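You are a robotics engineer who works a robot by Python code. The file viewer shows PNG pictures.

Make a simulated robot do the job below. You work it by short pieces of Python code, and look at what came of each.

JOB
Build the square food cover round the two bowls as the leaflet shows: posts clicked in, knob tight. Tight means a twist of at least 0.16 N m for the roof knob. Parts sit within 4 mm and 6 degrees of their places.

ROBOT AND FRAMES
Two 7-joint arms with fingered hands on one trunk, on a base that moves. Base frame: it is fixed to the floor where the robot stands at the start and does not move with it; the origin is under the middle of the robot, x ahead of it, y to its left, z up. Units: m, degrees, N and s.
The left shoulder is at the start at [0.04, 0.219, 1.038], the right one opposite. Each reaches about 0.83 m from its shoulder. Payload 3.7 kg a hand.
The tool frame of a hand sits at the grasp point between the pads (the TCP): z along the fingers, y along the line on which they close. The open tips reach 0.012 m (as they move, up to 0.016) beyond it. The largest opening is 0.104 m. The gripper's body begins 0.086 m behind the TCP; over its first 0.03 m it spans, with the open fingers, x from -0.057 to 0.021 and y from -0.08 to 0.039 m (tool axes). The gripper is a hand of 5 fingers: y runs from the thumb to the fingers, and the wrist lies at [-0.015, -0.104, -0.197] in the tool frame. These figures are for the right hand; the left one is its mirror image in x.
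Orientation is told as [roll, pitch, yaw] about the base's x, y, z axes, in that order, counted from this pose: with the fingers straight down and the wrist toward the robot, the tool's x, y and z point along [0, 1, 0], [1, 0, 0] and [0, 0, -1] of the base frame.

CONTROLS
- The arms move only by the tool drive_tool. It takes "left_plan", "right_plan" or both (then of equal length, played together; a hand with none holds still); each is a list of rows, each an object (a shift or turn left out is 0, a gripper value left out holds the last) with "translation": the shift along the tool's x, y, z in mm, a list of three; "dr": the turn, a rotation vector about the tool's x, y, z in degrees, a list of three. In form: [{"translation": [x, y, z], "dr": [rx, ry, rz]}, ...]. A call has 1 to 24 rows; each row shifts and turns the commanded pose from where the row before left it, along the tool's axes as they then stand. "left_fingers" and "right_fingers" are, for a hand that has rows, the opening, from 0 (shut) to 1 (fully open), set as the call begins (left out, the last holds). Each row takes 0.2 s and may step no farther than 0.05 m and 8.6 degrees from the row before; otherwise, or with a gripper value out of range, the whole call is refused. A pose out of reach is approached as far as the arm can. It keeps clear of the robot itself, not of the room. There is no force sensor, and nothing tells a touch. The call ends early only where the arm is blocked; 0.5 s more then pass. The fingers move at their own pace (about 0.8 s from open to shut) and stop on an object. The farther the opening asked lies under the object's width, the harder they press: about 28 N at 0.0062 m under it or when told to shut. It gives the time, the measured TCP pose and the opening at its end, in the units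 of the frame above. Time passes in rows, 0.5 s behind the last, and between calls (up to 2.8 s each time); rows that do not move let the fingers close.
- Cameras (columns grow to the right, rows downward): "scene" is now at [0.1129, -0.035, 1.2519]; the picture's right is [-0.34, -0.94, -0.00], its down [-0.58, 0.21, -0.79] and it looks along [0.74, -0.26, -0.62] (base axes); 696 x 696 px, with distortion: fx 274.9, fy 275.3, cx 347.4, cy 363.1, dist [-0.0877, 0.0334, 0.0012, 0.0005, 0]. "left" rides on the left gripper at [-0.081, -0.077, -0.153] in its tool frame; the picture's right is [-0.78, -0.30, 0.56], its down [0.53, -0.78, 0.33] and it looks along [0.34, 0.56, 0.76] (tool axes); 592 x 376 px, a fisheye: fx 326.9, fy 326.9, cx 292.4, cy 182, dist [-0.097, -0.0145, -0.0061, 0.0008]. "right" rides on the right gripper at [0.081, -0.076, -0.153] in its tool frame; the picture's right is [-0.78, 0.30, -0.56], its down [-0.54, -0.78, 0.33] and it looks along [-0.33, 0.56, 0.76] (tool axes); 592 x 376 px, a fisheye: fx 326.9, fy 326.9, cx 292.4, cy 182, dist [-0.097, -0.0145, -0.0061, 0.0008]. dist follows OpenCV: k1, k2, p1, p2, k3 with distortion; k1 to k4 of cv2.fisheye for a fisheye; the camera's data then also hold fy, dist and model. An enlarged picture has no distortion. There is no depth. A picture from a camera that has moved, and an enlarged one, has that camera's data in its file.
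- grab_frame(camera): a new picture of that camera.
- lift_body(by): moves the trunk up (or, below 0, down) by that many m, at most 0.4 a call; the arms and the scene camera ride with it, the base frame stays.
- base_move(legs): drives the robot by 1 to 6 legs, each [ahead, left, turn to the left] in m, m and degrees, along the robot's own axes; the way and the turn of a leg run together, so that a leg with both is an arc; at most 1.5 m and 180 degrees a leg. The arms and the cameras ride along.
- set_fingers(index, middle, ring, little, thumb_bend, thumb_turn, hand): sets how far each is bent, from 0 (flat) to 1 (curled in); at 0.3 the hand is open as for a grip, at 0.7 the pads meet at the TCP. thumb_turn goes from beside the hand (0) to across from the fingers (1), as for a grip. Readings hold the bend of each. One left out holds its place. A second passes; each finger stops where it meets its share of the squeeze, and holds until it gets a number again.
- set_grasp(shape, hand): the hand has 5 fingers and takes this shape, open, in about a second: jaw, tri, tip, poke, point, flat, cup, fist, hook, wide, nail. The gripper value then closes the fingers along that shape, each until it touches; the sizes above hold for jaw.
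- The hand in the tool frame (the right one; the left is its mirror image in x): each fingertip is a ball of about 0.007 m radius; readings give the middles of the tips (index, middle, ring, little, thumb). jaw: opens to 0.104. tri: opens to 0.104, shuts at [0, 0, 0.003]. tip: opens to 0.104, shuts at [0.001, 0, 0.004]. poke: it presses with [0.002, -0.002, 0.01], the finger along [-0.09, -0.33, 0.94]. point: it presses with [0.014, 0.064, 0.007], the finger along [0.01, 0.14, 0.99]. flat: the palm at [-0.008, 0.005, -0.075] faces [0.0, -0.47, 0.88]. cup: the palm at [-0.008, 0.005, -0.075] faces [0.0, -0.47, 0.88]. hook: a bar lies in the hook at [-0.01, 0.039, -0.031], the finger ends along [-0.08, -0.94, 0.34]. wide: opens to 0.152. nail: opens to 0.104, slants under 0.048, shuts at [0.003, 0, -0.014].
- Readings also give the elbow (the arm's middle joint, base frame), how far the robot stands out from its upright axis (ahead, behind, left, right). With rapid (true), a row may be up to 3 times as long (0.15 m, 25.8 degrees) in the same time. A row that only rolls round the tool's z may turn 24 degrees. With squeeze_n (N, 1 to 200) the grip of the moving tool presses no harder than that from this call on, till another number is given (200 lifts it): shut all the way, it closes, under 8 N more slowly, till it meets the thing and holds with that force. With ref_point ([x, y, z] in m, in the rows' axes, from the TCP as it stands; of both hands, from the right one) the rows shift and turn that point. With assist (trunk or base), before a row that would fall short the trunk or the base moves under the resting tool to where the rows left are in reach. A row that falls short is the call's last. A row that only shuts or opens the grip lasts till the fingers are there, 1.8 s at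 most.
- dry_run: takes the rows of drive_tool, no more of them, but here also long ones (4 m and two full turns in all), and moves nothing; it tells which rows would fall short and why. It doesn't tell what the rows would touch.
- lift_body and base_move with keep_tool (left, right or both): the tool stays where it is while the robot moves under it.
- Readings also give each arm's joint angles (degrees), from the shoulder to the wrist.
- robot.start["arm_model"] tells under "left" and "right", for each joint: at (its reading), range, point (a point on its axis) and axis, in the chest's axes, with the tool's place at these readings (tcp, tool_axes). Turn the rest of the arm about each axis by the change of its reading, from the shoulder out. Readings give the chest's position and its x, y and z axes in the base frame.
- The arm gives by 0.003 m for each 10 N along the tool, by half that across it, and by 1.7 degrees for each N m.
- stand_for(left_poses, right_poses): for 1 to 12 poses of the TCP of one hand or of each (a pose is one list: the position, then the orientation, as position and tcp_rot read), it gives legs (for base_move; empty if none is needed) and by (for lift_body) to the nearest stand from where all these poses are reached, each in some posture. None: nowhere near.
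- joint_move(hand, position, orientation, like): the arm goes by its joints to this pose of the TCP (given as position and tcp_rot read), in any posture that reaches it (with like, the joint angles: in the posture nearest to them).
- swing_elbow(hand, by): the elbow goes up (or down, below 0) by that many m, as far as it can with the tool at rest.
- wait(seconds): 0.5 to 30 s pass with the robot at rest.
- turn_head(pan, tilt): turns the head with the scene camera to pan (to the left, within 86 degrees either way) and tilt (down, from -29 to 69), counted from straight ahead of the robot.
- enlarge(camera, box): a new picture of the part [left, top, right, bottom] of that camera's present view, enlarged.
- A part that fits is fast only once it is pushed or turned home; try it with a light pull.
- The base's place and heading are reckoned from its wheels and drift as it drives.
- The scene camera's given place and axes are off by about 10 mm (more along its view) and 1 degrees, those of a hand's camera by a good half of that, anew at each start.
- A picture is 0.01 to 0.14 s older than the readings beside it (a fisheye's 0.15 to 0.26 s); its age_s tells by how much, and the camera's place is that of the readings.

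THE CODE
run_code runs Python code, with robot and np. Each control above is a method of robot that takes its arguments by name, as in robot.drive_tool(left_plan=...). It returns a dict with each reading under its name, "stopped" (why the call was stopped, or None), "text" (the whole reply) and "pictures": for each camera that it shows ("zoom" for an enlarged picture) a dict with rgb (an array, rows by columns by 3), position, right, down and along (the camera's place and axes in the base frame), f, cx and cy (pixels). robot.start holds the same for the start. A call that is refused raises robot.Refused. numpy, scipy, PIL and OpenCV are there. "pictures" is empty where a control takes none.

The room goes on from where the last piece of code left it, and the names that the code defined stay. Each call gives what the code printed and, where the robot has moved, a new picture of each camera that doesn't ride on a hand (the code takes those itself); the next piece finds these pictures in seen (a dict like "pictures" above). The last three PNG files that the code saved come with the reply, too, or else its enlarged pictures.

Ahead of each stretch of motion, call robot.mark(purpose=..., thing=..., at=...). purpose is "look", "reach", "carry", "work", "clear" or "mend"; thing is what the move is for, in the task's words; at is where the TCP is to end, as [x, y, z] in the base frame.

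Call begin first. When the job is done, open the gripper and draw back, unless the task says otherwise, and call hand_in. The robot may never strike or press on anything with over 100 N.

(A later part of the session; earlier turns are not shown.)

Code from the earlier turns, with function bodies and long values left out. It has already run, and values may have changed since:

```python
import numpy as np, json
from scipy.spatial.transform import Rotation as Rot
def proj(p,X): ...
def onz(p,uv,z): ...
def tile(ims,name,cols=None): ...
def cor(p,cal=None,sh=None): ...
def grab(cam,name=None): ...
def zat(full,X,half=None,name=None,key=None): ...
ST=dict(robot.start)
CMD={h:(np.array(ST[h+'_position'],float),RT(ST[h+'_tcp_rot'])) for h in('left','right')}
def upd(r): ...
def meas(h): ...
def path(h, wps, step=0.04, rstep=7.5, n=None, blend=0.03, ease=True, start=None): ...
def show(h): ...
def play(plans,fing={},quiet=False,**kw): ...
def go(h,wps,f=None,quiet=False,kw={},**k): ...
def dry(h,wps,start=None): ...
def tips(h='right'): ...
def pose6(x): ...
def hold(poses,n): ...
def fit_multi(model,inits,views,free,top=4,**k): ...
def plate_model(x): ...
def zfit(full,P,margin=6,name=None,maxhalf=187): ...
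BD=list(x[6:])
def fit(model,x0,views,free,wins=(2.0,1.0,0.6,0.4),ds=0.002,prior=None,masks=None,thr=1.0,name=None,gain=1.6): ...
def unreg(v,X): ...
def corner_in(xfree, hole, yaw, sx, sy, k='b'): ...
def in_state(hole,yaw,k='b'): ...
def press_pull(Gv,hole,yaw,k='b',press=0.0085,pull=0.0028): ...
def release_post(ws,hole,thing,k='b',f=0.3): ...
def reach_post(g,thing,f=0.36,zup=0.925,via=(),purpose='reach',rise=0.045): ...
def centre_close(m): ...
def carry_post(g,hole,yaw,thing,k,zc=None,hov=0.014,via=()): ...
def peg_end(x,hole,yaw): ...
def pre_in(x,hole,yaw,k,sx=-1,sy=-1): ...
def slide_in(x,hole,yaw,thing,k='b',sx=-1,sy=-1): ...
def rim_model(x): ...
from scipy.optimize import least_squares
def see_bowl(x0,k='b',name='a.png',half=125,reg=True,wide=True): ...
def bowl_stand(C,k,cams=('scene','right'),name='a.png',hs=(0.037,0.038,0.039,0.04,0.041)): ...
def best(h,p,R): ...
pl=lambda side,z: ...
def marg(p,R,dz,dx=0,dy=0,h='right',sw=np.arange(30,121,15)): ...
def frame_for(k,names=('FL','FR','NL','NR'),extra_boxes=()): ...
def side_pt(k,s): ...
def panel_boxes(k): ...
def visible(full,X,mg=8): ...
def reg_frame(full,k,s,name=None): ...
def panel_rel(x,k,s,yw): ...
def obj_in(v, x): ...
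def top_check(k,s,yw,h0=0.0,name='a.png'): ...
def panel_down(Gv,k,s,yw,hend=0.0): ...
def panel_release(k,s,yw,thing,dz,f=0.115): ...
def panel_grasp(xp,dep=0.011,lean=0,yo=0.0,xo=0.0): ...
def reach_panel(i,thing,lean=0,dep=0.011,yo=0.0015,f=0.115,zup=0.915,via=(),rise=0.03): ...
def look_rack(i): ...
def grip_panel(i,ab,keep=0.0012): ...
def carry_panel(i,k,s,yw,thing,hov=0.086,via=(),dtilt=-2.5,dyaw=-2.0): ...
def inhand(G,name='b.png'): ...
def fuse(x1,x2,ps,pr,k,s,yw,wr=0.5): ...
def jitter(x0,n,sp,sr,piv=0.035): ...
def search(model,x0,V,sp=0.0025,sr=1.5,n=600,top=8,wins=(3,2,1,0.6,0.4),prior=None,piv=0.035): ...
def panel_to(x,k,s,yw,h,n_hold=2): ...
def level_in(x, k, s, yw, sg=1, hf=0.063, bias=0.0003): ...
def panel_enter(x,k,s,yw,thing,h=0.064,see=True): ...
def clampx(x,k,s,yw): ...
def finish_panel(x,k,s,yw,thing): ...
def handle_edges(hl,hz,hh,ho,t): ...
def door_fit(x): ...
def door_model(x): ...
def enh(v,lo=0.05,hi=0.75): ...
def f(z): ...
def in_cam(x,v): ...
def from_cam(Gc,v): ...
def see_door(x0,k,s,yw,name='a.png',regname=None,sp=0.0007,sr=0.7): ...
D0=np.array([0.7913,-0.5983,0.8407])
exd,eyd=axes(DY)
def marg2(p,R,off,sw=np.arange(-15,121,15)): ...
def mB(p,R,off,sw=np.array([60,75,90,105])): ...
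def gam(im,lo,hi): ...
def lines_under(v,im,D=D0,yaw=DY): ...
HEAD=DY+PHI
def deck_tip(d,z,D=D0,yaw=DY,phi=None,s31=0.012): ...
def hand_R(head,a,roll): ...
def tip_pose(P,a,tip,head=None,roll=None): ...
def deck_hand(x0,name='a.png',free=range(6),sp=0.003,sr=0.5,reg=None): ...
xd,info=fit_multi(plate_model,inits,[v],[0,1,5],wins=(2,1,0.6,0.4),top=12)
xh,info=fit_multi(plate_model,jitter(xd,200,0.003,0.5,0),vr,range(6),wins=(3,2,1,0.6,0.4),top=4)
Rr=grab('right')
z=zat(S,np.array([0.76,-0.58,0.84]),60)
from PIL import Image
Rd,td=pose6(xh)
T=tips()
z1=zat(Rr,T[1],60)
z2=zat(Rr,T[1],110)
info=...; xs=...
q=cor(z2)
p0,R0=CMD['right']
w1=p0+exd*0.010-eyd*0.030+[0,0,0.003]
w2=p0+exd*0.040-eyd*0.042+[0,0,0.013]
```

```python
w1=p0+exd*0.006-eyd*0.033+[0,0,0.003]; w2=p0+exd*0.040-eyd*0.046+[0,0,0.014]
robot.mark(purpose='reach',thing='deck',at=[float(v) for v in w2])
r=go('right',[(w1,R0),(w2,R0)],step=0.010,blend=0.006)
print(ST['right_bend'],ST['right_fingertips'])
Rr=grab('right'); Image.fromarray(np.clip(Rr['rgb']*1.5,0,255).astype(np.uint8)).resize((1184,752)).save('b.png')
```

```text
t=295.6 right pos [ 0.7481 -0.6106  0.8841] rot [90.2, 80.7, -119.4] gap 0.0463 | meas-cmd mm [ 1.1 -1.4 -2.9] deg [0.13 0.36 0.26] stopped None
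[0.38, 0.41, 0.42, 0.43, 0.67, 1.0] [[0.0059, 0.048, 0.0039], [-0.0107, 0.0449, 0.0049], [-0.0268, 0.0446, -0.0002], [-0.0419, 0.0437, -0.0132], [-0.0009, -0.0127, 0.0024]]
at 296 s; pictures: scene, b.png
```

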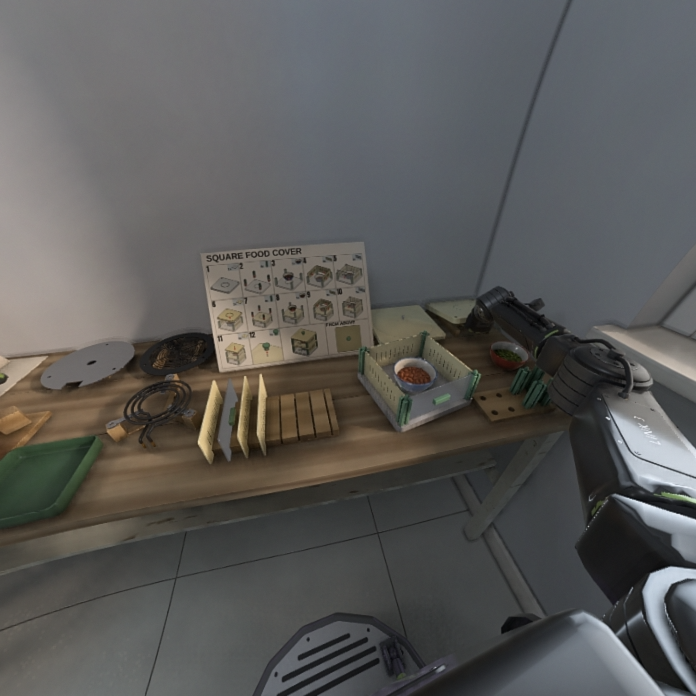

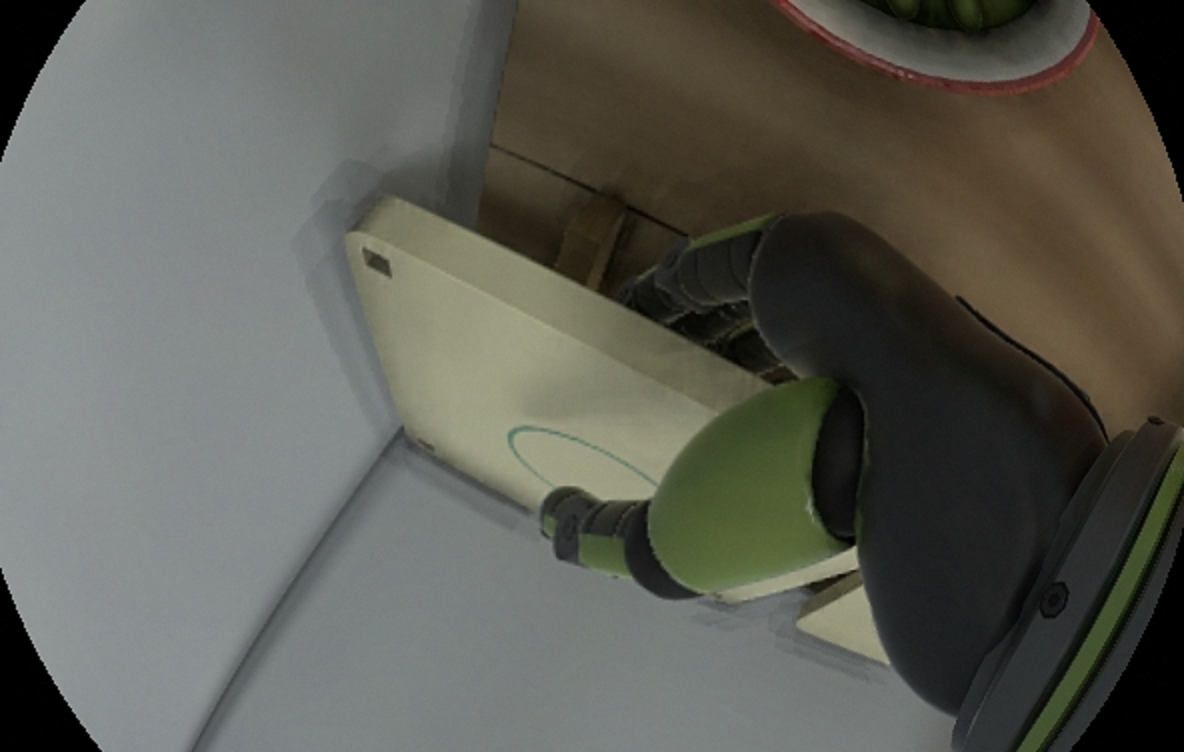

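```python
def deck_fit(x0,cams=('right','scene'),sp=0.005,sr=2.0,name='a.png',n=250,top=5):
    Ro,t=pose6(x0); V=[]
    if 'right' in cams:
        Rr=grab('right'); V+=[zat(Rr,t+Ro@[a,b,0],80) for a,b in((-0.08,-0.06),(0.03,-0.04)) if visible(Rr,t+Ro@[a,b,0],0)]
    if 'scene' in cams:
        S=grab('scene'); V+=[zfit(S,[t+Ro@[a,b,0] for a in(-.1,.1) for b in(-.1,.1)])]
    x,info=fit_multi(plate_model,jitter(np.r_[x0[:6],BD],n,sp,sr,0),V,range(6),wins=(3,2,1,0.6,0.4),top=top,name=name); print(cams,x[:6],info['med'],info['score']); return x,V
def tips_in(x):
    Rd,td=pose6(x)
    for n,t in zip('imrlt',tips()): print(n,((Rd.T@(t-td)+[0.1,0,0])*1e3).round(1),end='  ')
    print()
x1,V=deck_fit([0.815,-0.612,0.848,0,11,-6],('right',)); tips_in(x1)
x2,V2=deck_fit(x1,('scene',),name='b.png'); tips_in(x2)
```

```text
('right',) [ 0.8175 -0.6151  0.8483  0.5    11.7662 -5.6892] 0.054 0.385
i [ 32.2 -16.6 -24.8]  m [ 39.7  -1.5 -23. ]  r [ 42.   15.1 -25. ]  l [ 36.6  34.1 -27.9]  t [25.4 -0.3 33.7]  
('scene',) [ 0.8302 -0.6277  0.8407  0.3838 12.1679 -5.2624] 0.294 0.43
i [ 17.2  -4.6 -20.9]  m [ 24.8  10.4 -19. ]  r [ 27.2  27.  -20.9]  l [ 22.   46.  -23.8]  t [10.1 11.5 37.6]
at 296 s; pictures: a.png, b.png
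```

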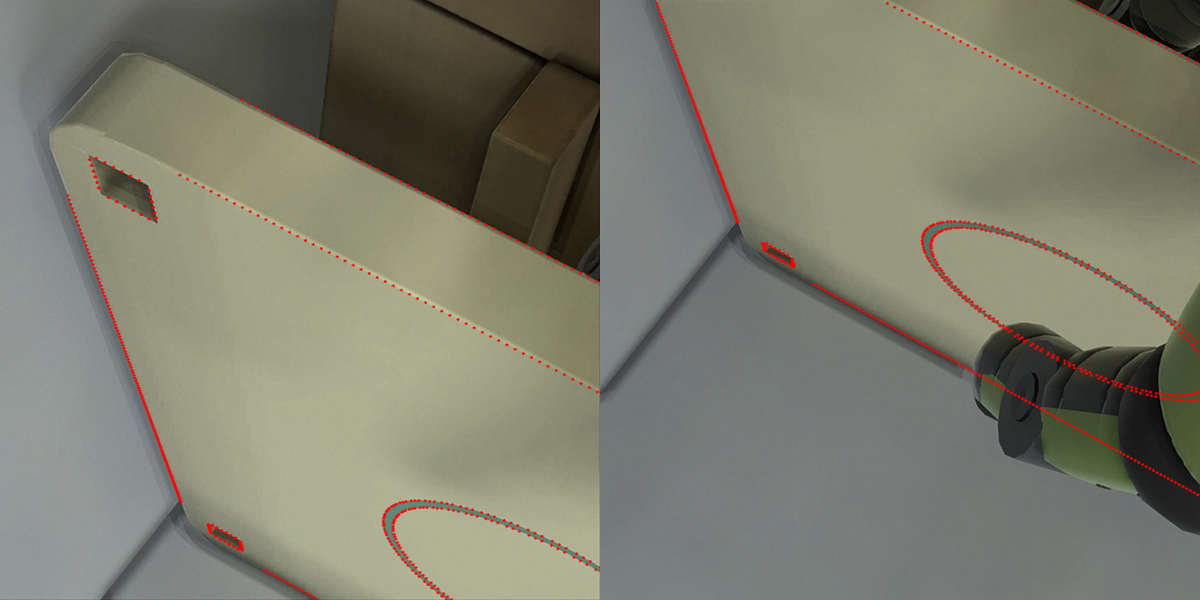

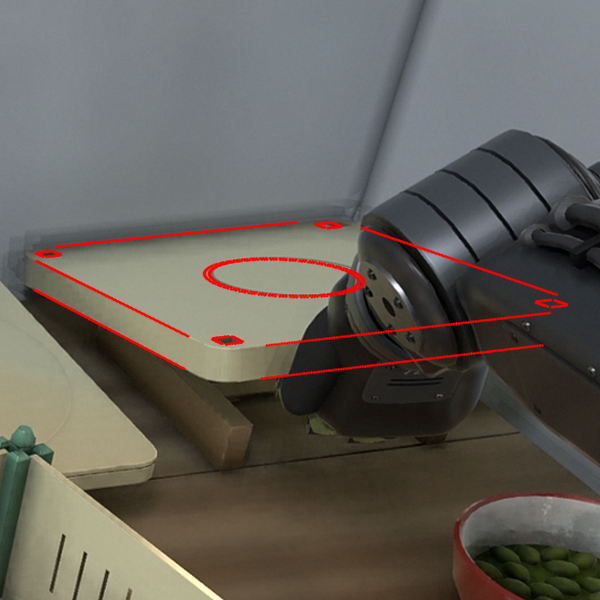

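```python
r=upd(robot.set_fingers(thumb_bend=0.83,index=0.39,middle=0.415,ring=0.446,little=0.465,hand='right')); show('right'); print(ST['right_bend'],ST['right_fingertips'])
x1b,V=deck_fit(np.r_[0.8175,-0.6151,0.853,0.5,6,-5.7],('right',),sp=0.005,sr=4,n=400); tips_in(x1b)
Rr=grab('right'); Image.fromarray(np.clip(Rr['rgb']*1.5,0,255).astype(np.uint8)).resize((1184,752)).save('b.png')
```

```text
t=296.9 right pos [ 0.7475 -0.6102  0.885 ] rot [90.0, 80.7, -119.7] gap 0.0195 | meas-cmd mm [ 0.5 -1.  -2. ] deg [0.14 0.39 0.16] stopped None
[0.39, 0.4, 0.43, 0.36, 0.85, 1.0] [[0.0059, 0.048, 0.0039], [-0.0109, 0.0455, 0.004], [-0.0282, 0.0426, -0.0001], [-0.0456, 0.052, -0.0165], [0.0057, 0.0166, -0.0106]]
('right',) [ 0.8156 -0.6155  0.8472  1.5626 10.4592 -5.8156] 0.07 0.375
i [ 32.5 -16.2 -20.8]  m [ 39.4  -0.7 -20.2]  r [ 42.7  17.  -20. ]  l [ 36.4  37.6 -34. ]  t [15.9 -4.8  7.3]
at 297 s; pictures: scene, a.png, b.png
```

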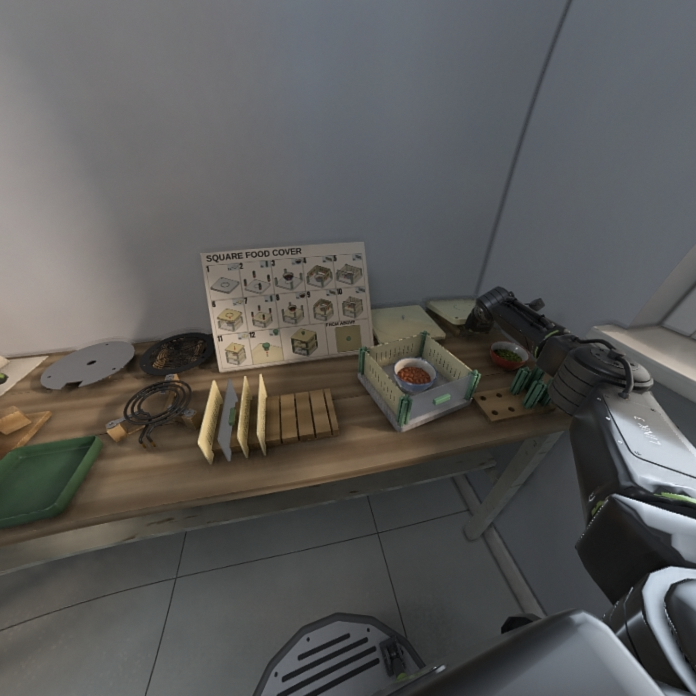

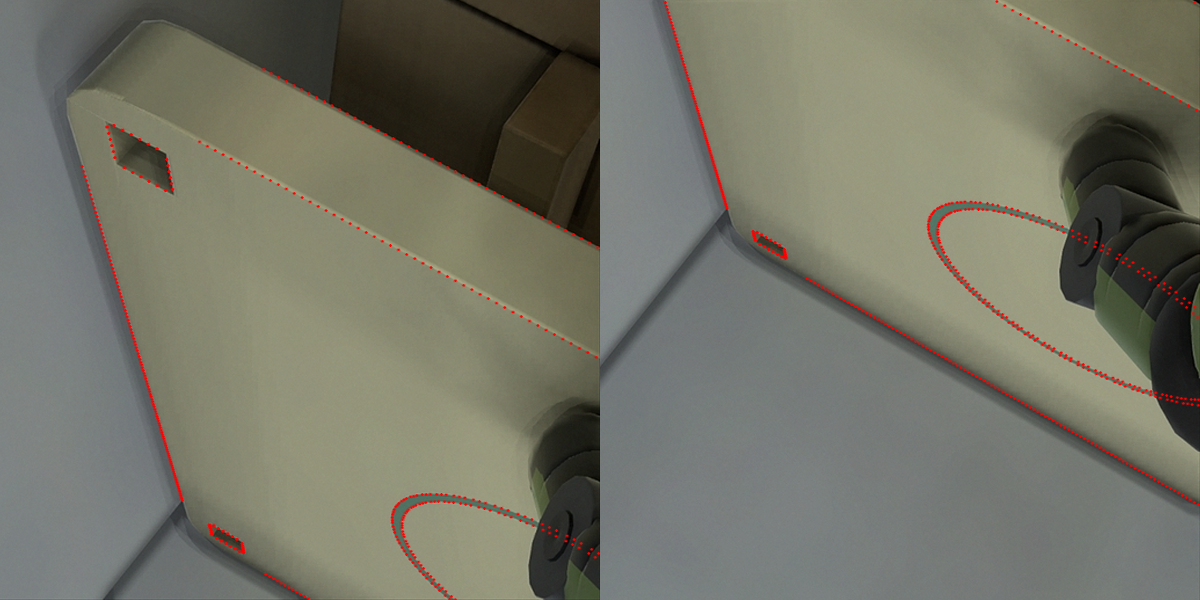

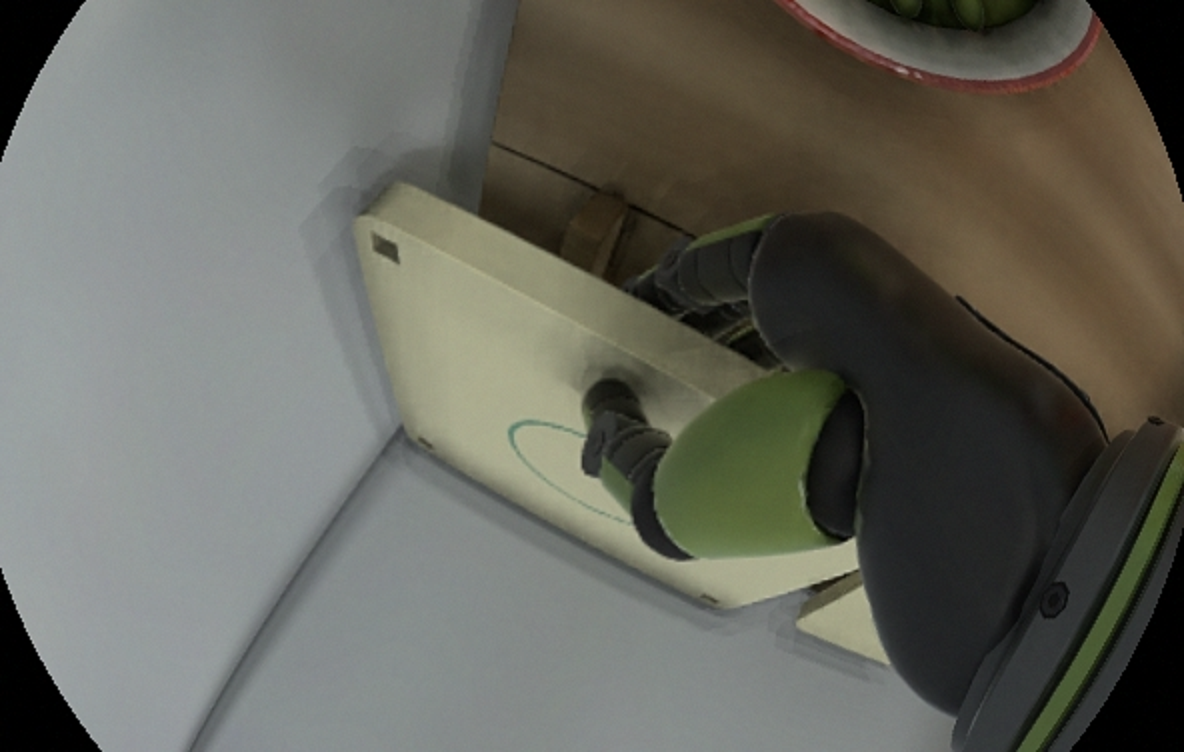

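```python
def in_tool(x,h='right'):
    p,R=meas(h); Ro,t=pose6(x); return R.T@(t-p),R.T@Ro
def from_tool(G,p,R):
    return np.r_[p+R@G[0],Rot.from_matrix(R@G[1]).as_euler('xyz',degrees=True)]
GD=in_tool(x1b)
p1,R1=CMD['right']; w=p1-exd*0.010+eyd*0.006+[0,0,0.020]
robot.mark(purpose='carry',thing='deck',at=[0.49,-0.29,0.99])
r=play({'right':hold(path('right',[(w,R1)],step=0.008),1)}); print(ST['right_bend'],ST['right_fingertips'])
xp=from_tool(GD,*meas('right')); print('pred',xp)
x1c,V=deck_fit(xp,('right',),sp=0.005,sr=3,n=400); tips_in(x1c)
Rr=grab('right'); Image.fromarray(np.clip(Rr['rgb']*1.5,0,255).astype(np.uint8)).resize((1184,752)).save('b.png')
```

```text
t=298.3 right pos [ 0.7379 -0.6044  0.9043] rot [89.7, 80.8, -120.1] gap 0.0198 | meas-cmd mm [ 0.2 -2.2 -2.7] deg [0.25 0.38 0.06] stopped None
[0.38, 0.39, 0.42, 0.36, 0.87, 1.0] [[0.0051, 0.0489, 0.0042], [-0.0112, 0.0466, 0.0042], [-0.0302, 0.0442, -0.0006], [-0.0448, 0.0507, -0.0161], [0.0084, 0.0158, -0.0074]]
pred [ 0.806  -0.6097  0.8665  1.6755 10.4625 -5.8991]
('right',) [ 0.8    -0.6064  0.8654  4.975  16.5033 -3.7254] 0.066 0.134
i [ 41.  -17.7 -25. ]  m [ 48.1  -2.8 -24.5]  r [ 52.2  16.5 -25.7]  l [ 46.9  34.3 -37.9]  t [22.5 -8.3  3.5]
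at 298 s; pictures: scene, a.png, b.png
```

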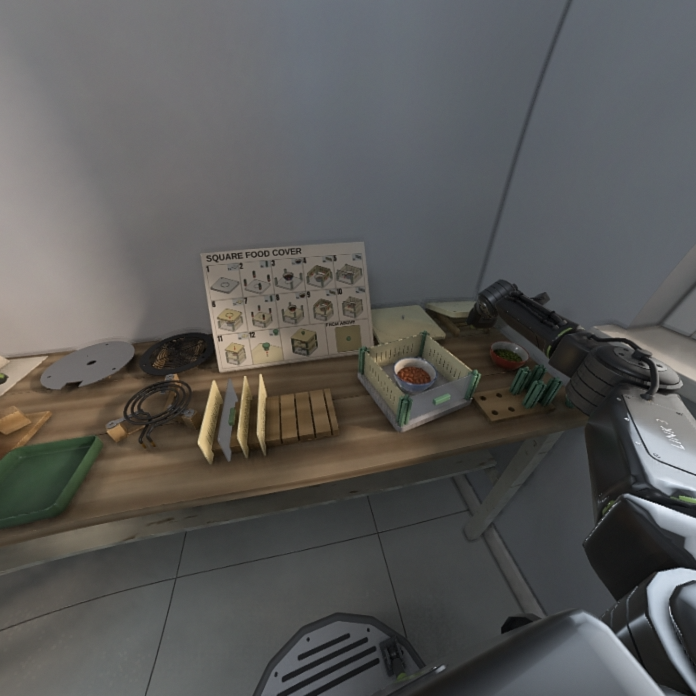

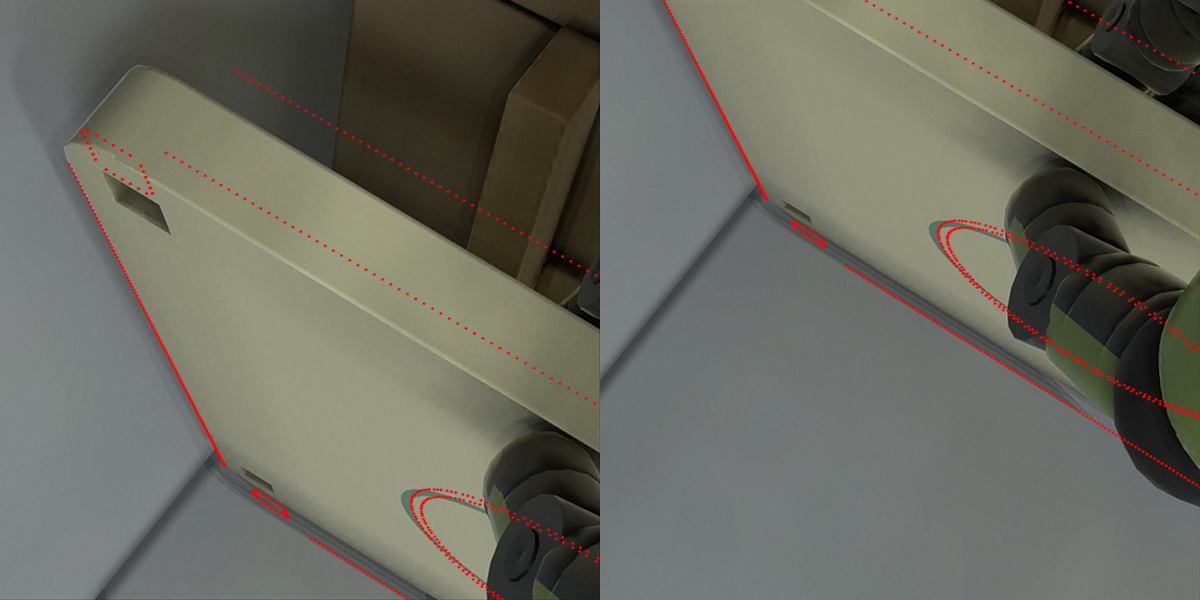

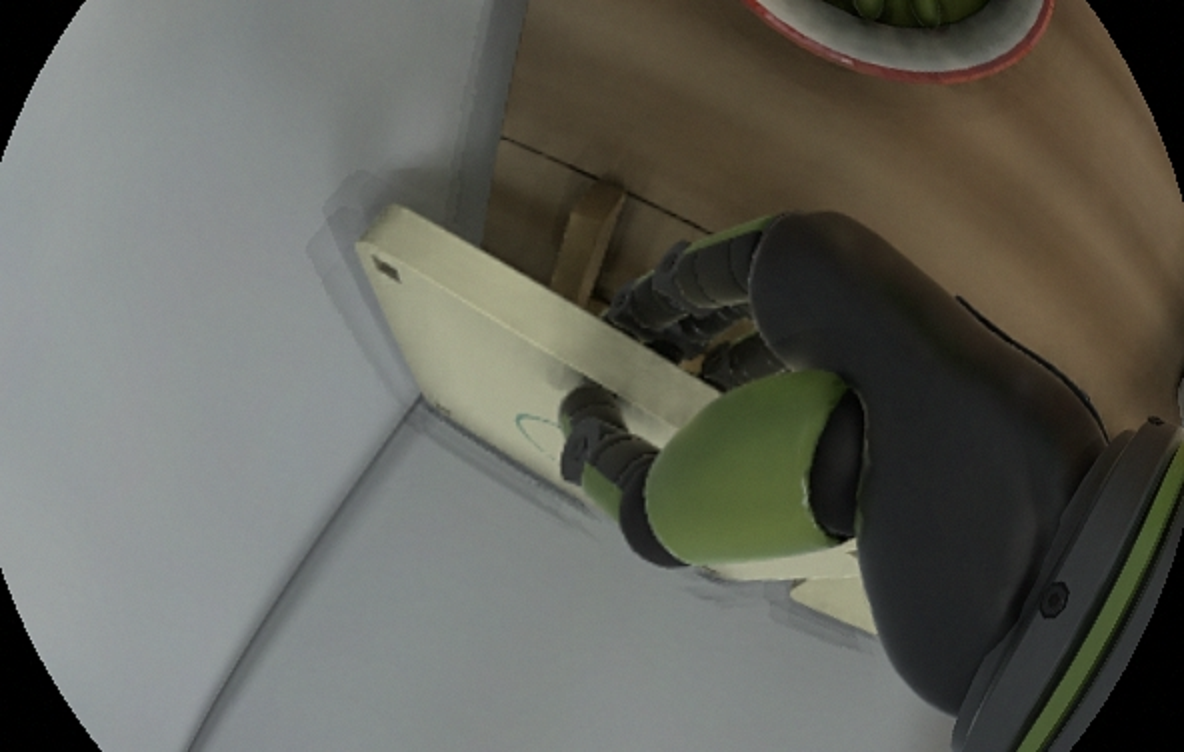

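```python
def pnp_plate(V,pts,x0):
    def f(y):
        Ro,t=pose6(y); return np.concatenate([proj(cor(V[k]),t+Ro@np.array(P))-np.array(uv) for k,P,uv in pts])
    so=least_squares(f,np.array(x0[:6],float),x_scale=[.001]*3+[1]*3); return so.x,np.abs(so.fun).max()
best=None
for pit in (16,18,20,22,24):
    x0=np.r_[0.808,-0.611,0.858,2,pit,-5]
    x,info=fit_multi(plate_model,jitter(np.r_[x0,BD],200,0.005,1.5,0),V,range(6),wins=(4,3,2,1,0.6,0.4),top=3)
    print(pit,x[:6],info['med'],info['score'])
    if best is None or info['score']>best[0]: best=(info['score'],x)
x1c=best[1]; fit(plate_model,x1c,V,range(6),wins=(0.3,),name='a.png'); tips_in(x1c)
S=grab('scene'); z=zat(S,np.array([0.78,-0.59,0.86]),58); Image.fromarray(gam(z['rgb'],0,0.6)).save('b.png')
```

```text
16 [ 0.8185 -0.6131  0.8534  3.5277 16.6913 -0.8169] 0.259 0.19
18 [ 0.814  -0.612   0.857   3.3822 18.7227 -7.2948] 0.056 0.311
20 [ 0.814  -0.612   0.8569  3.3797 18.7222 -7.295 ] 0.058 0.311
22 [ 0.814  -0.612   0.857   3.3793 18.7228 -7.2965] 0.058 0.311
24 [ 0.8164 -0.6128  0.8555  3.2477 18.7589 -7.3528] 0.044 0.291
i [ 26.7 -17.1 -24. ]  m [ 32.7  -1.8 -23.2]  r [ 35.7  17.7 -24.1]  l [ 29.8  35.3 -36.4]  t [ 6.6 -9.1  3.8]
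at 298 s; pictures: a.png, b.png
```

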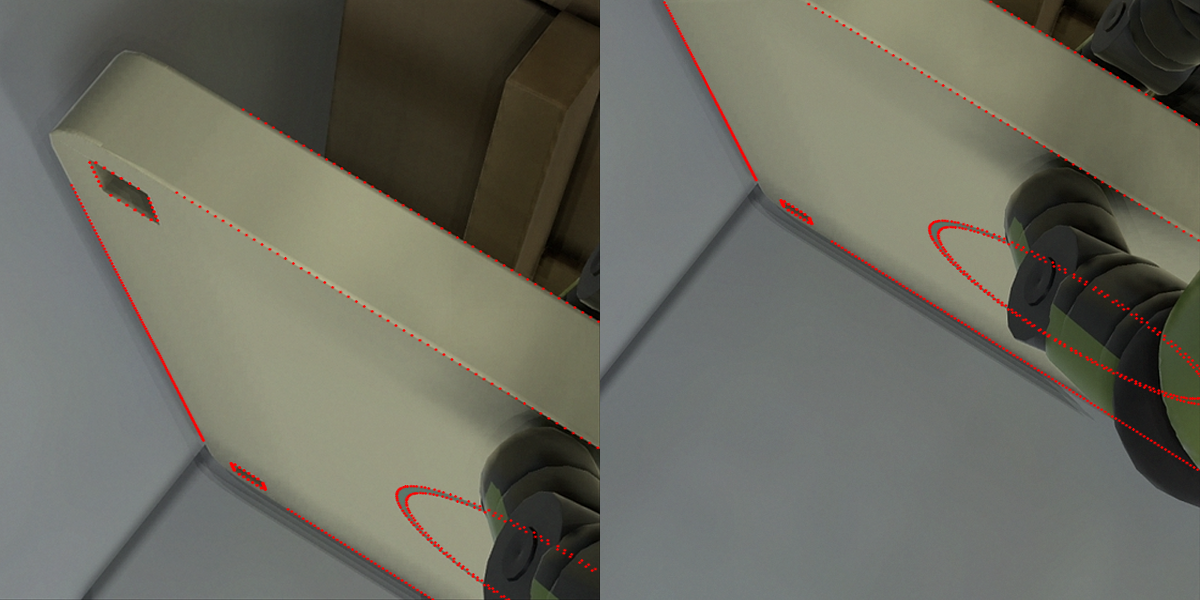

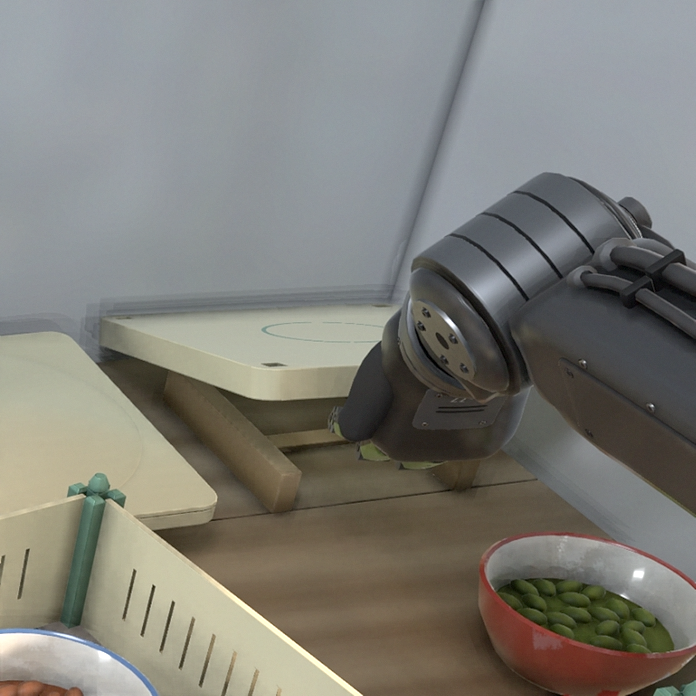

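```python
w=p1+exd*0.003-eyd*0.002+[0,0,0.006]
robot.mark(purpose='mend',thing='deck',at=[float(v) for v in w])
r=upd(robot.set_fingers(thumb_bend=0.75,hand='right'))
r=play({'right':hold(path('right',[(w,R1)],step=0.008),1)}); print(ST['right_bend'],ST['right_fingertips'])
def deck_search(x0,V,pits=(-4,-2,0,2,4),name='a.png',sp=0.004):
    best=None
    for dp in pits:
        x,info=fit_multi(plate_model,jitter(np.r_[np.array(x0[:6])+[0,0,0,0,dp,0],BD],150,sp,1.5,0),V,range(6),wins=(4,3,2,1,0.6,0.4),top=2)
        if best is None or info['score']>best[0]: best=(info['score'],x,info['med'])
    fit(plate_model,best[1],V,range(6),wins=(0.3,),name=name); print('deck',best[1][:6],'score',best[0],'med',best[2]); return best[1]
def deck_views(x0):
    Ro,t=pose6(x0); Rr=grab('right'); return [zat(Rr,t+Ro@[a,b,0],80) for a,b in((-0.08,-0.06),(0.03,-0.04)) if visible(Rr,t+Ro@[a,b,0],0)]
x0=[0.8175,-0.6151,0.852,0.5,15,-6]; V=deck_views(x0); x1d=deck_search(x0,V); tips_in(x1d)
```

```text
t=300.5 right pos [ 0.75   -0.6141  0.8902] rot [89.9, 80.8, -120.0] gap 0.0376 | meas-cmd mm [ 0.2 -2.6 -2.8] deg [ 0.24  0.35 -0.04] stopped None
[0.39, 0.47, 0.49, 0.37, 0.77, 1.0] [[0.0059, 0.0472, 0.0037], [-0.0103, 0.0384, 0.0035], [-0.0239, 0.0346, 0.0013], [-0.0445, 0.0499, -0.0149], [0.0044, -0.0049, 0.004]]
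deck [ 0.8206 -0.614   0.85    0.4517 20.0064 -5.6676] score 0.324 med 0.058
i [ 33.8 -21.  -29.7]  m [ 38.3  -5.  -21.7]  r [ 41.3   8.8 -19.1]  l [ 40.6  31.6 -39.1]  t [ 20.4 -11.8  19.8]
at 301 s; pictures: scene, a.png
```

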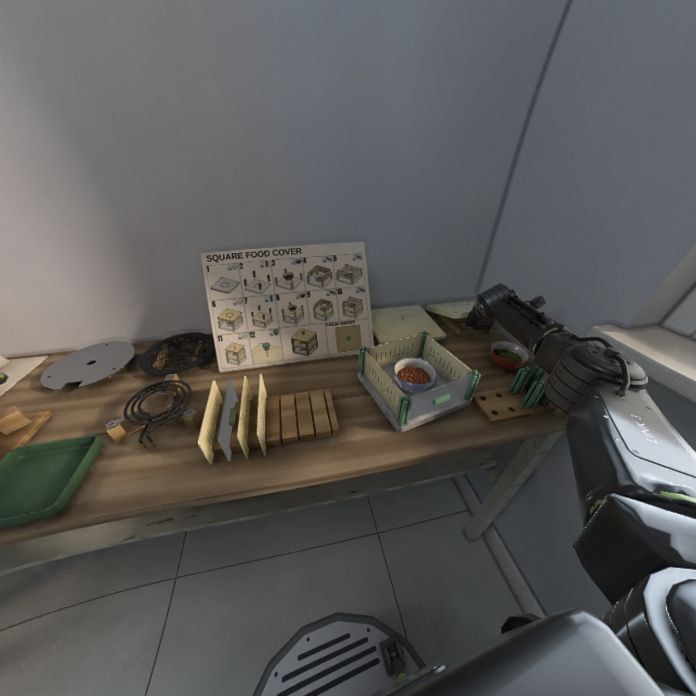

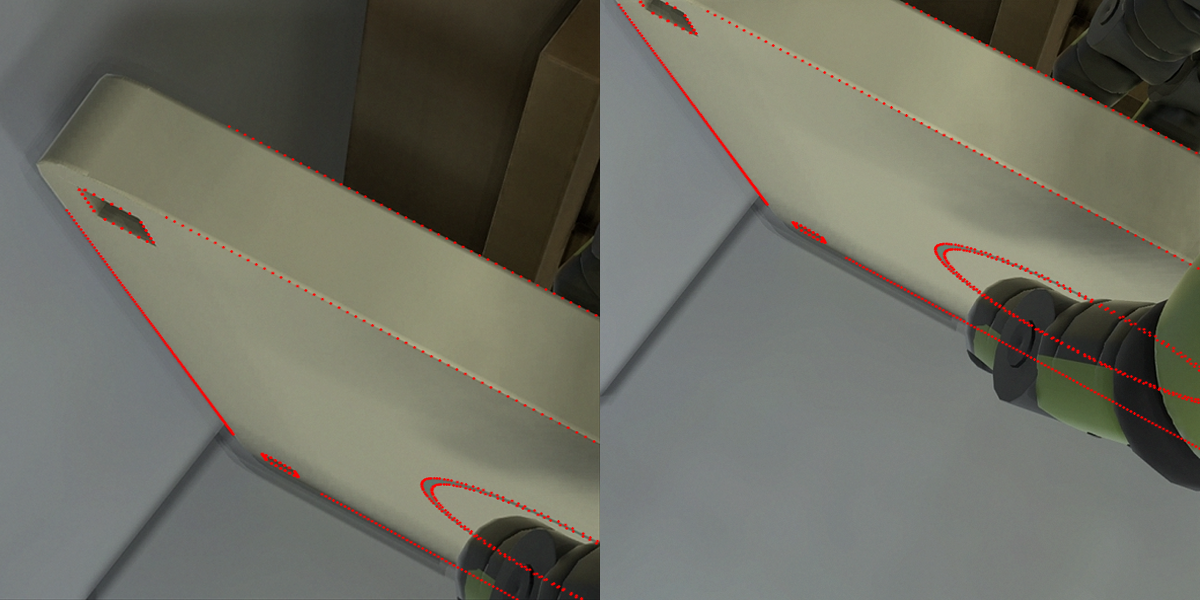

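```python
print(ST['text'])
Rr=grab('right'); Image.fromarray(np.clip(Rr['rgb']*1.6,0,255).astype(np.uint8)).resize((1184,752)).save('b.png')
S=grab('scene'); z=zat(S,np.array([0.78,-0.59,0.86]),58); Image.fromarray(gam(z['rgb'],0,0.6)).save('a.png')
print(robot.start.keys())
```

```text
clock: 300.5
left_position: [0.4597, 0.3626, 1.0492]
left_tcp_rot: [-0.3, -0.1, -15.1]
left_finger_gap: 0.1039
left_shape: jaw
left_bend: [0.3, 0.3, 0.3, 0.3, 0.3, 0.97]
left_fingertips: [[-0.0058, 0.0582, 0.003], [0.011, 0.0589, 0.0042], [0.0279, 0.0601, 0.0005], [0.0435, 0.0569, -0.0193], [0.0002, -0.0597, 0.0023]]
left_joint angles: [91.7, 72.9, -48.2, 113.3, 92.0, -96.0, 25.5]
left_elbow: [0.1967, 0.5602, 1.0559]
right_position: [0.75, -0.6141, 0.8902]
right_tcp_rot: [89.9, 80.8, -120.0]
right_finger_gap: 0.0376
right_shape: fingers
right_bend: [0.39, 0.47, 0.49, 0.37, 0.77, 1.0]
right_fingertips: [[0.0059, 0.0472, 0.0037], [-0.0103, 0.0384, 0.0035], [-0.0239, 0.0346, 0.0013], [-0.0445, 0.0499, -0.0149], [0.0044, -0.0049, 0.004]]
right_joint angles: [80.9, 48.8, -80.1, 36.5, 53.4, -40.0, -152.3]
right_elbow: [0.3161, -0.405, 1.0095]
right joints allow a turn about the tool's z of: [40.0, -70.0]
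trunk travel left (down, up): [-0.279, 0.192]
robot x, y, heading: [0.051, 0.0391, -0.0]
stands out: [0.72, 0.407, 0.591, 0.679]
chest position: [0.0536, 0.0417, 1.0413]
chest axes: [[1.0, -0.0004, -0.0016], [0.0004, 1.0, 0.0003], [0.0016, -0.0003, 1.0]]
head pan, tilt: [-19.6, 38.2]
dict_keys(['stopped', 'text', 'clock', 'left_position', 'left_tcp_rot', 'left_finger_gap', 'left_shape', 'left_bend', 'left_fingertips', 'left_joint angles', 'left_elbow', 'right_position', 'right_tcp_rot', 'right_finger_gap', 'right_shape', 'right_bend', 'right_fingertips', 'right_joint angles', 'right_elbow', 'trunk travel left (down, up)', 'robot x, y, heading', 'stands out', 'chest position', 'chest axes', 'head pan, tilt', 'pictures', 'arm_model'])
at 301 s; pictures: b.png, a.png
```

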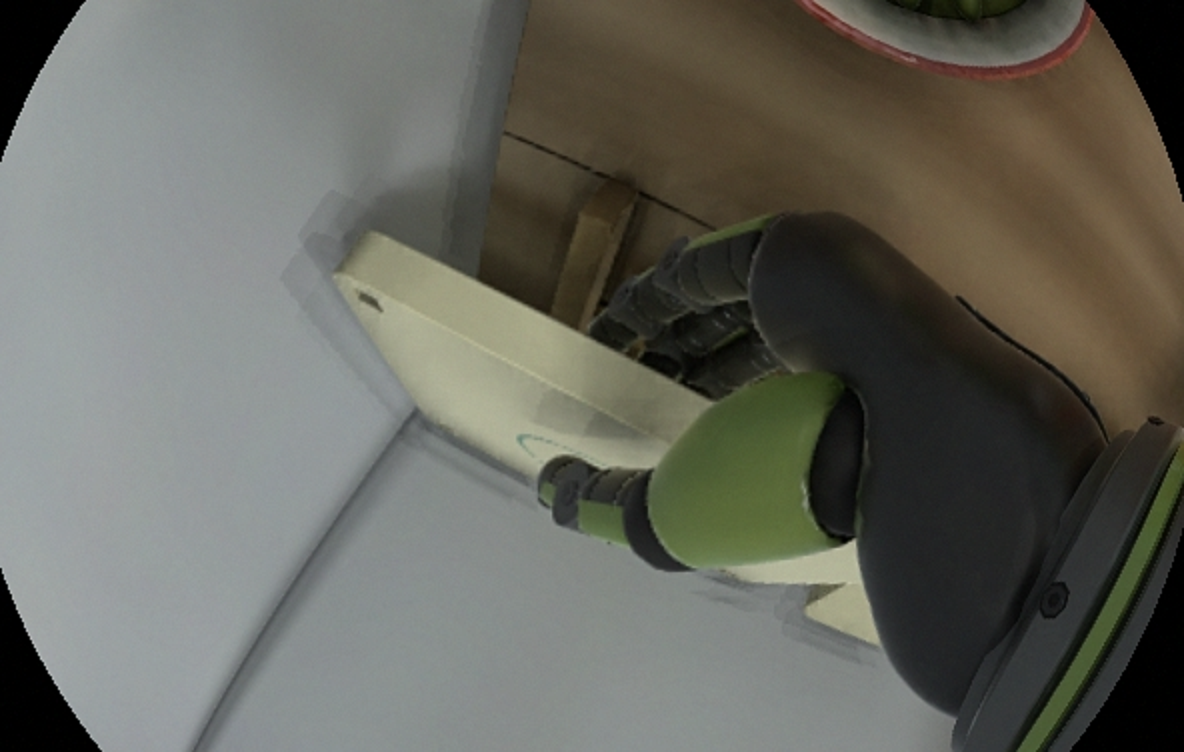

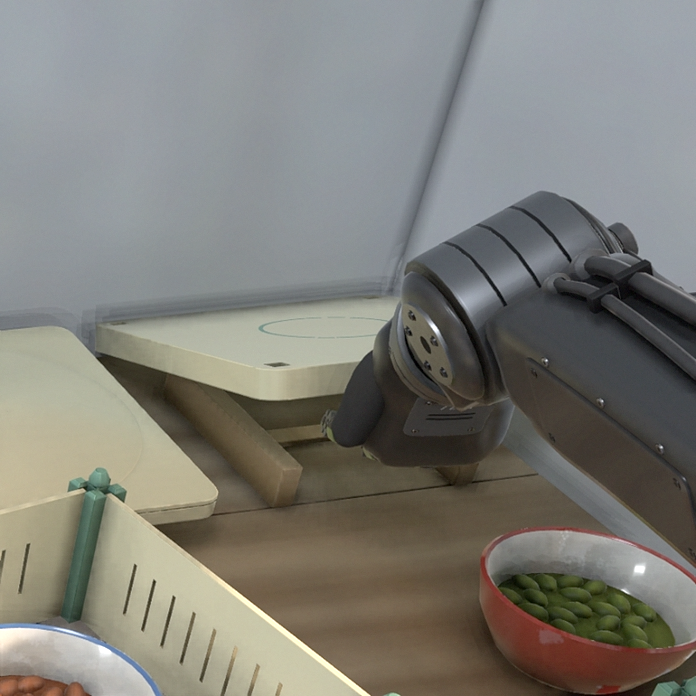

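```python
p2,R2=CMD['right']; w=p2+exd*0.013+eyd*0.002+[0,0,-0.003]
r=dry('right',[(w,R2)])
if 'every row is in reach' in r['text']:
    robot.mark(purpose='reach',thing='deck',at=[float(v) for v in w])
    r=go('right',[(w,R2)],step=0.006); print(ST['right_bend'],ST['right_fingertips'],ST['right_joint angles'])
    V=deck_views(x1d); x1e=deck_search(x1d,V,pits=(0,2)); tips_in(x1e)
```

```text
every row is in reach
right fingertips at the last pose, as now bent (base frame): [[0.761, -0.626, 0.842], [0.769, -0.611, 0.848], [0.773, -0.598, 0.849], [0.769, -0.573, 0.831], [0.765, -0.617, 0.893]]
t=301.6 right pos [ 0.7627 -0.6122  0.8873] rot [89.9, 80.8, -119.9] gap 0.0376 | meas-cmd mm [-0.2 -1.3 -2.7] deg [0.24 0.35 0.06] stopped None
[0.39, 0.47, 0.49, 0.37, 0.77, 1.0] [[0.0059, 0.0472, 0.0037], [-0.0103, 0.0384, 0.0035], [-0.0239, 0.0346, 0.0013], [-0.0445, 0.0499, -0.0149], [0.0044, -0.0049, 0.004]] [81.3, 43.6, -79.0, 27.0, 56.4, -37.7, -158.1]
deck [ 0.8222 -0.6137  0.8527  0.5326 19.3227 -5.6808] score 0.33 med 0.061
i [ 45.6 -18.4 -30.6]  m [ 50.2  -2.3 -22.7]  r [ 53.2  11.4 -20.1]  l [ 52.2  34.2 -40.1]  t [32.8 -9.1 19.1]
at 302 s; pictures: scene, a.png
```

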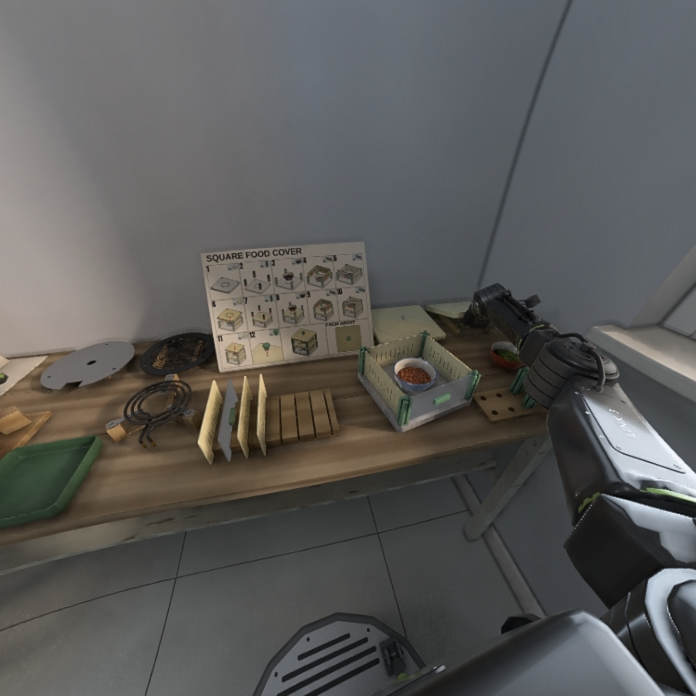

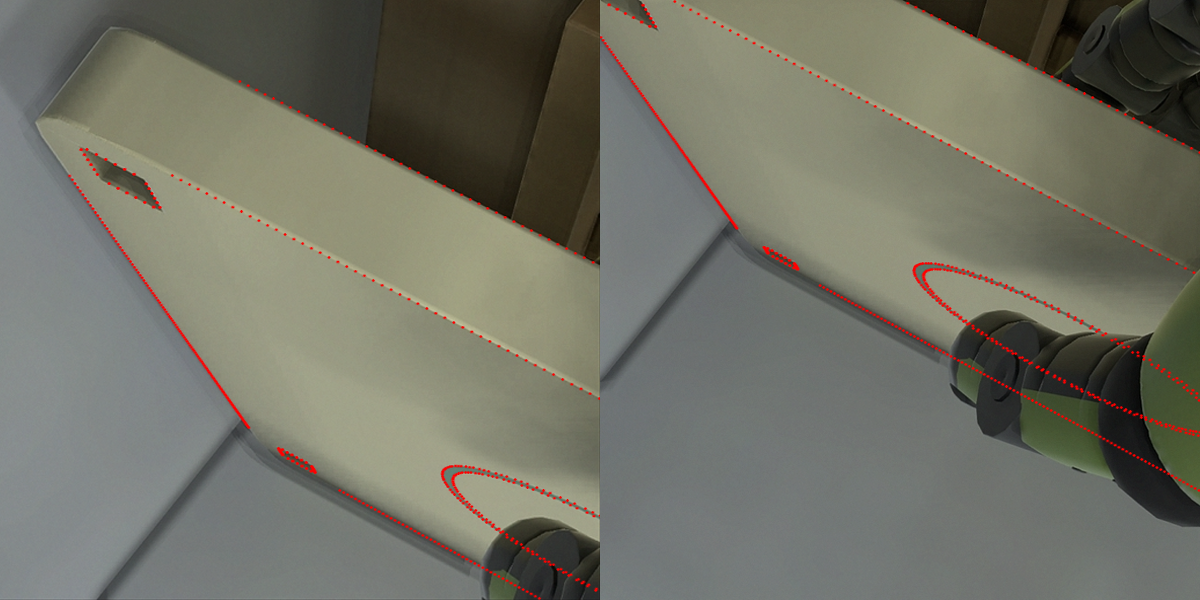

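```python
r=upd(robot.set_fingers(thumb_bend=0.93,index=0.51,middle=0.52,ring=0.51,hand='right')); show('right'); print(ST['right_bend'],ST['right_fingertips'])
V=deck_views(x1e); x1f=deck_search(x1e+np.r_[0,0,0.003,np.zeros(9)],V,pits=(-16,-12,-8,-4,0),sp=0.006); tips_in(x1f)
Rr=grab('right'); Image.fromarray(np.clip(Rr['rgb']*1.6,0,255).astype(np.uint8)).resize((1184,752)).save('b.png')
```

```text
t=302.7 right pos [ 0.7611 -0.6134  0.8848] rot [87.6, 80.5, -122.1] gap 0.0145 | meas-cmd mm [-1.8 -2.5 -5.2] deg [0.17 0.83 0.13] stopped None
[0.43, 0.48, 0.53, 0.37, 0.81, 1.0] [[0.0043, 0.0417, 0.0043], [-0.0123, 0.0365, 0.0043], [-0.0287, 0.0299, 0.0009], [-0.0461, 0.0498, -0.0148], [0.0092, 0.0153, -0.0096]]
deck [ 0.8246 -0.6171  0.858   2.7101  2.462  -6.1752] score 0.179 med 0.228
i [ 36.4 -15.7 -15.7]  m [ 43.2   0.1 -13.7]  r [ 46.8  17.5 -10.6]  l [ 38.8  35.5 -34.2]  t [22.5 -9.5 10.4]
at 303 s; pictures: scene, a.png, b.png
```

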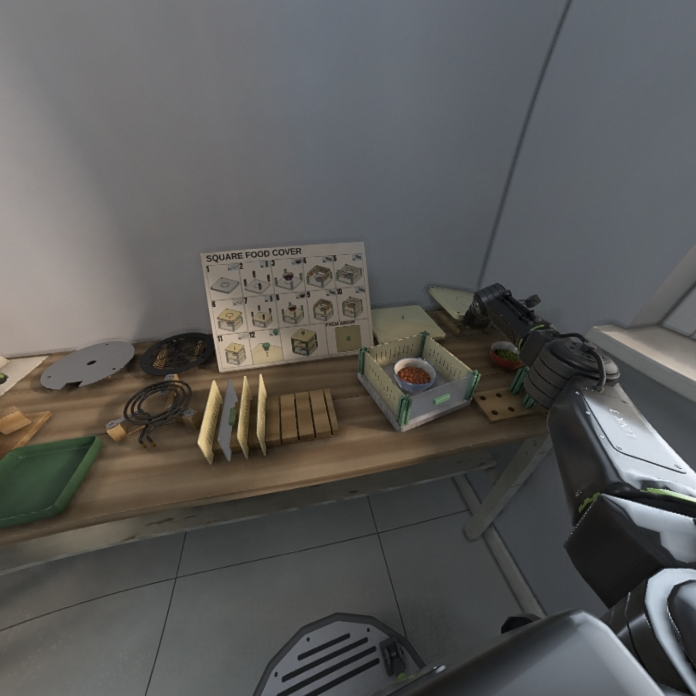

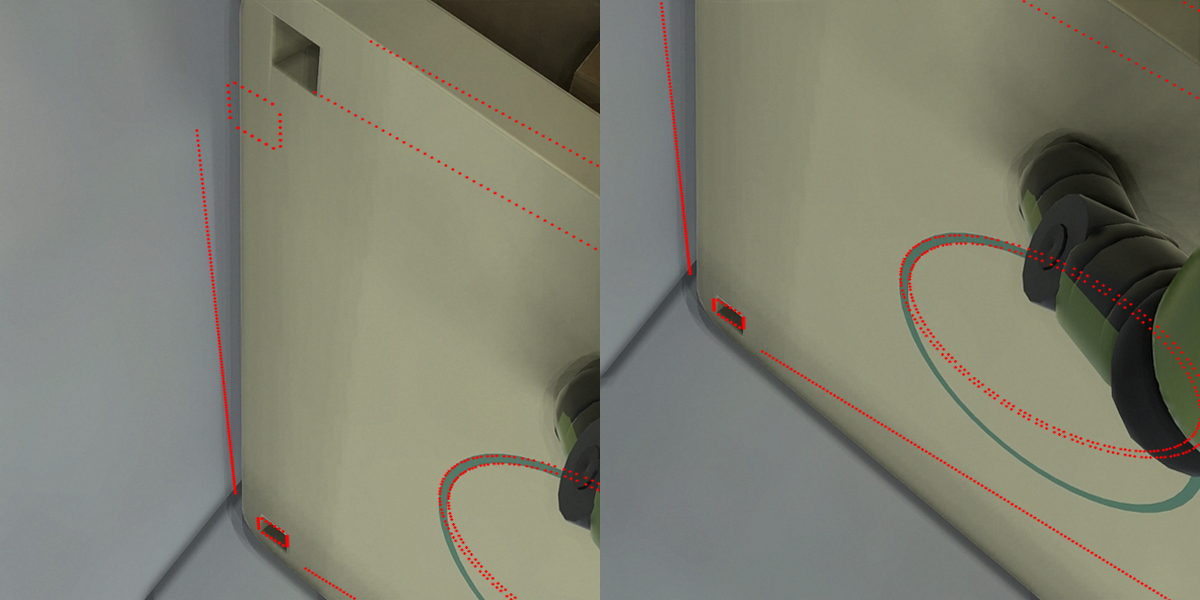

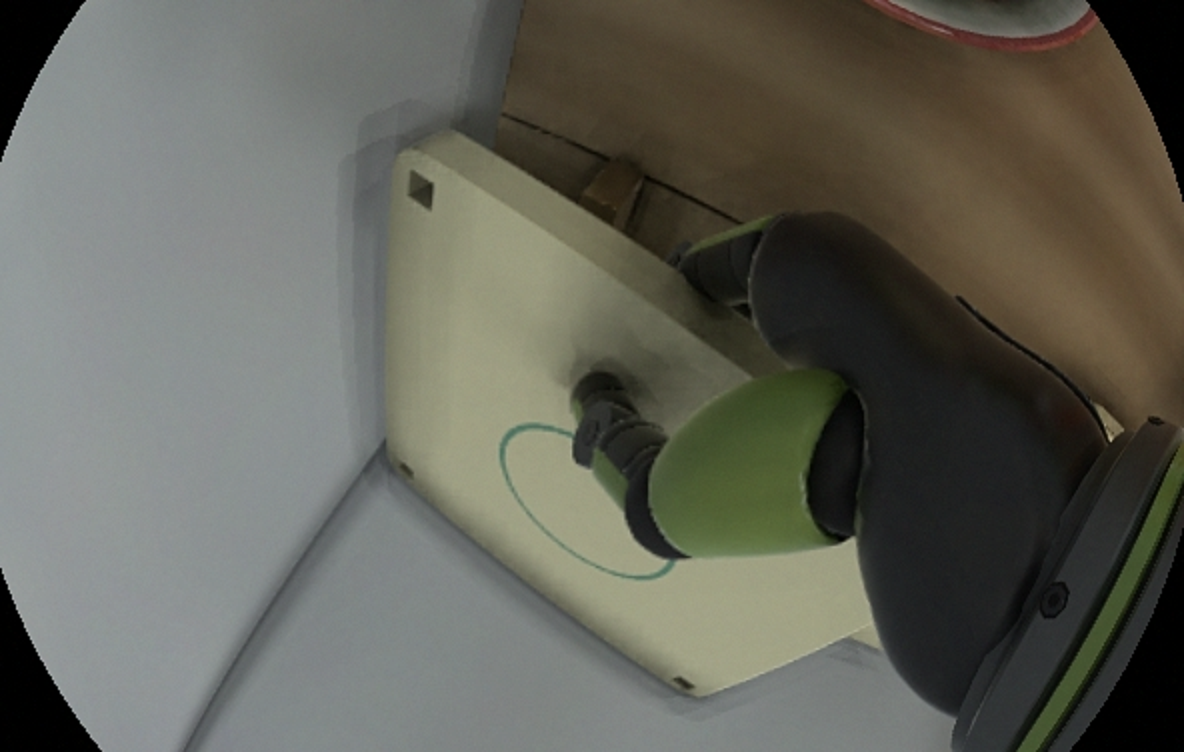

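```python
h_=0.087
x0,e=pnp_plate([Rr],[(0,(-h_,-h_,0),(421/2,190/2)),(0,(h_,-h_,0),(406/2,470/2)),(0,(h_,h_,0),(684/2,683/2))],[0.815,-0.615,0.87,10,0,-6]); print(x0,e)
def deck_views(x0,Rr=None):
    Ro,t=pose6(x0); Rr=Rr or grab('right'); return [zat(Rr,t+Ro@[a,b,0],hf) for a,b,hf in((-0.08,-0.07,70),(0.03,-0.04,80),(0.07,0.07,55)) if visible(Rr,t+Ro@[a,b,0],0)]
V=deck_views(x0,Rr); x1f=deck_search(x0,V,pits=(0,),sp=0.002); tips_in(x1f)
S=grab('scene'); z=zat(S,np.array([0.78,-0.59,0.86]),58); Image.fromarray(gam(z['rgb'],0,0.6)).save('b.png')
```

```text
[ 0.815  -0.615   0.8686 11.4416 -1.8144 -5.7475] 1.1368683772161603e-13
deck [ 0.8146 -0.6149  0.8691 11.4338 -1.5221 -6.0061] score 0.263 med 0.064
i [ 45.2 -20.2 -19.7]  m [ 52.2  -4.3 -20.7]  r [ 56.2  13.3 -20.4]  l [ 46.7  27.6 -45.9]  t [33.2 -9.8  6. ]
at 303 s; pictures: a.png, b.png
```

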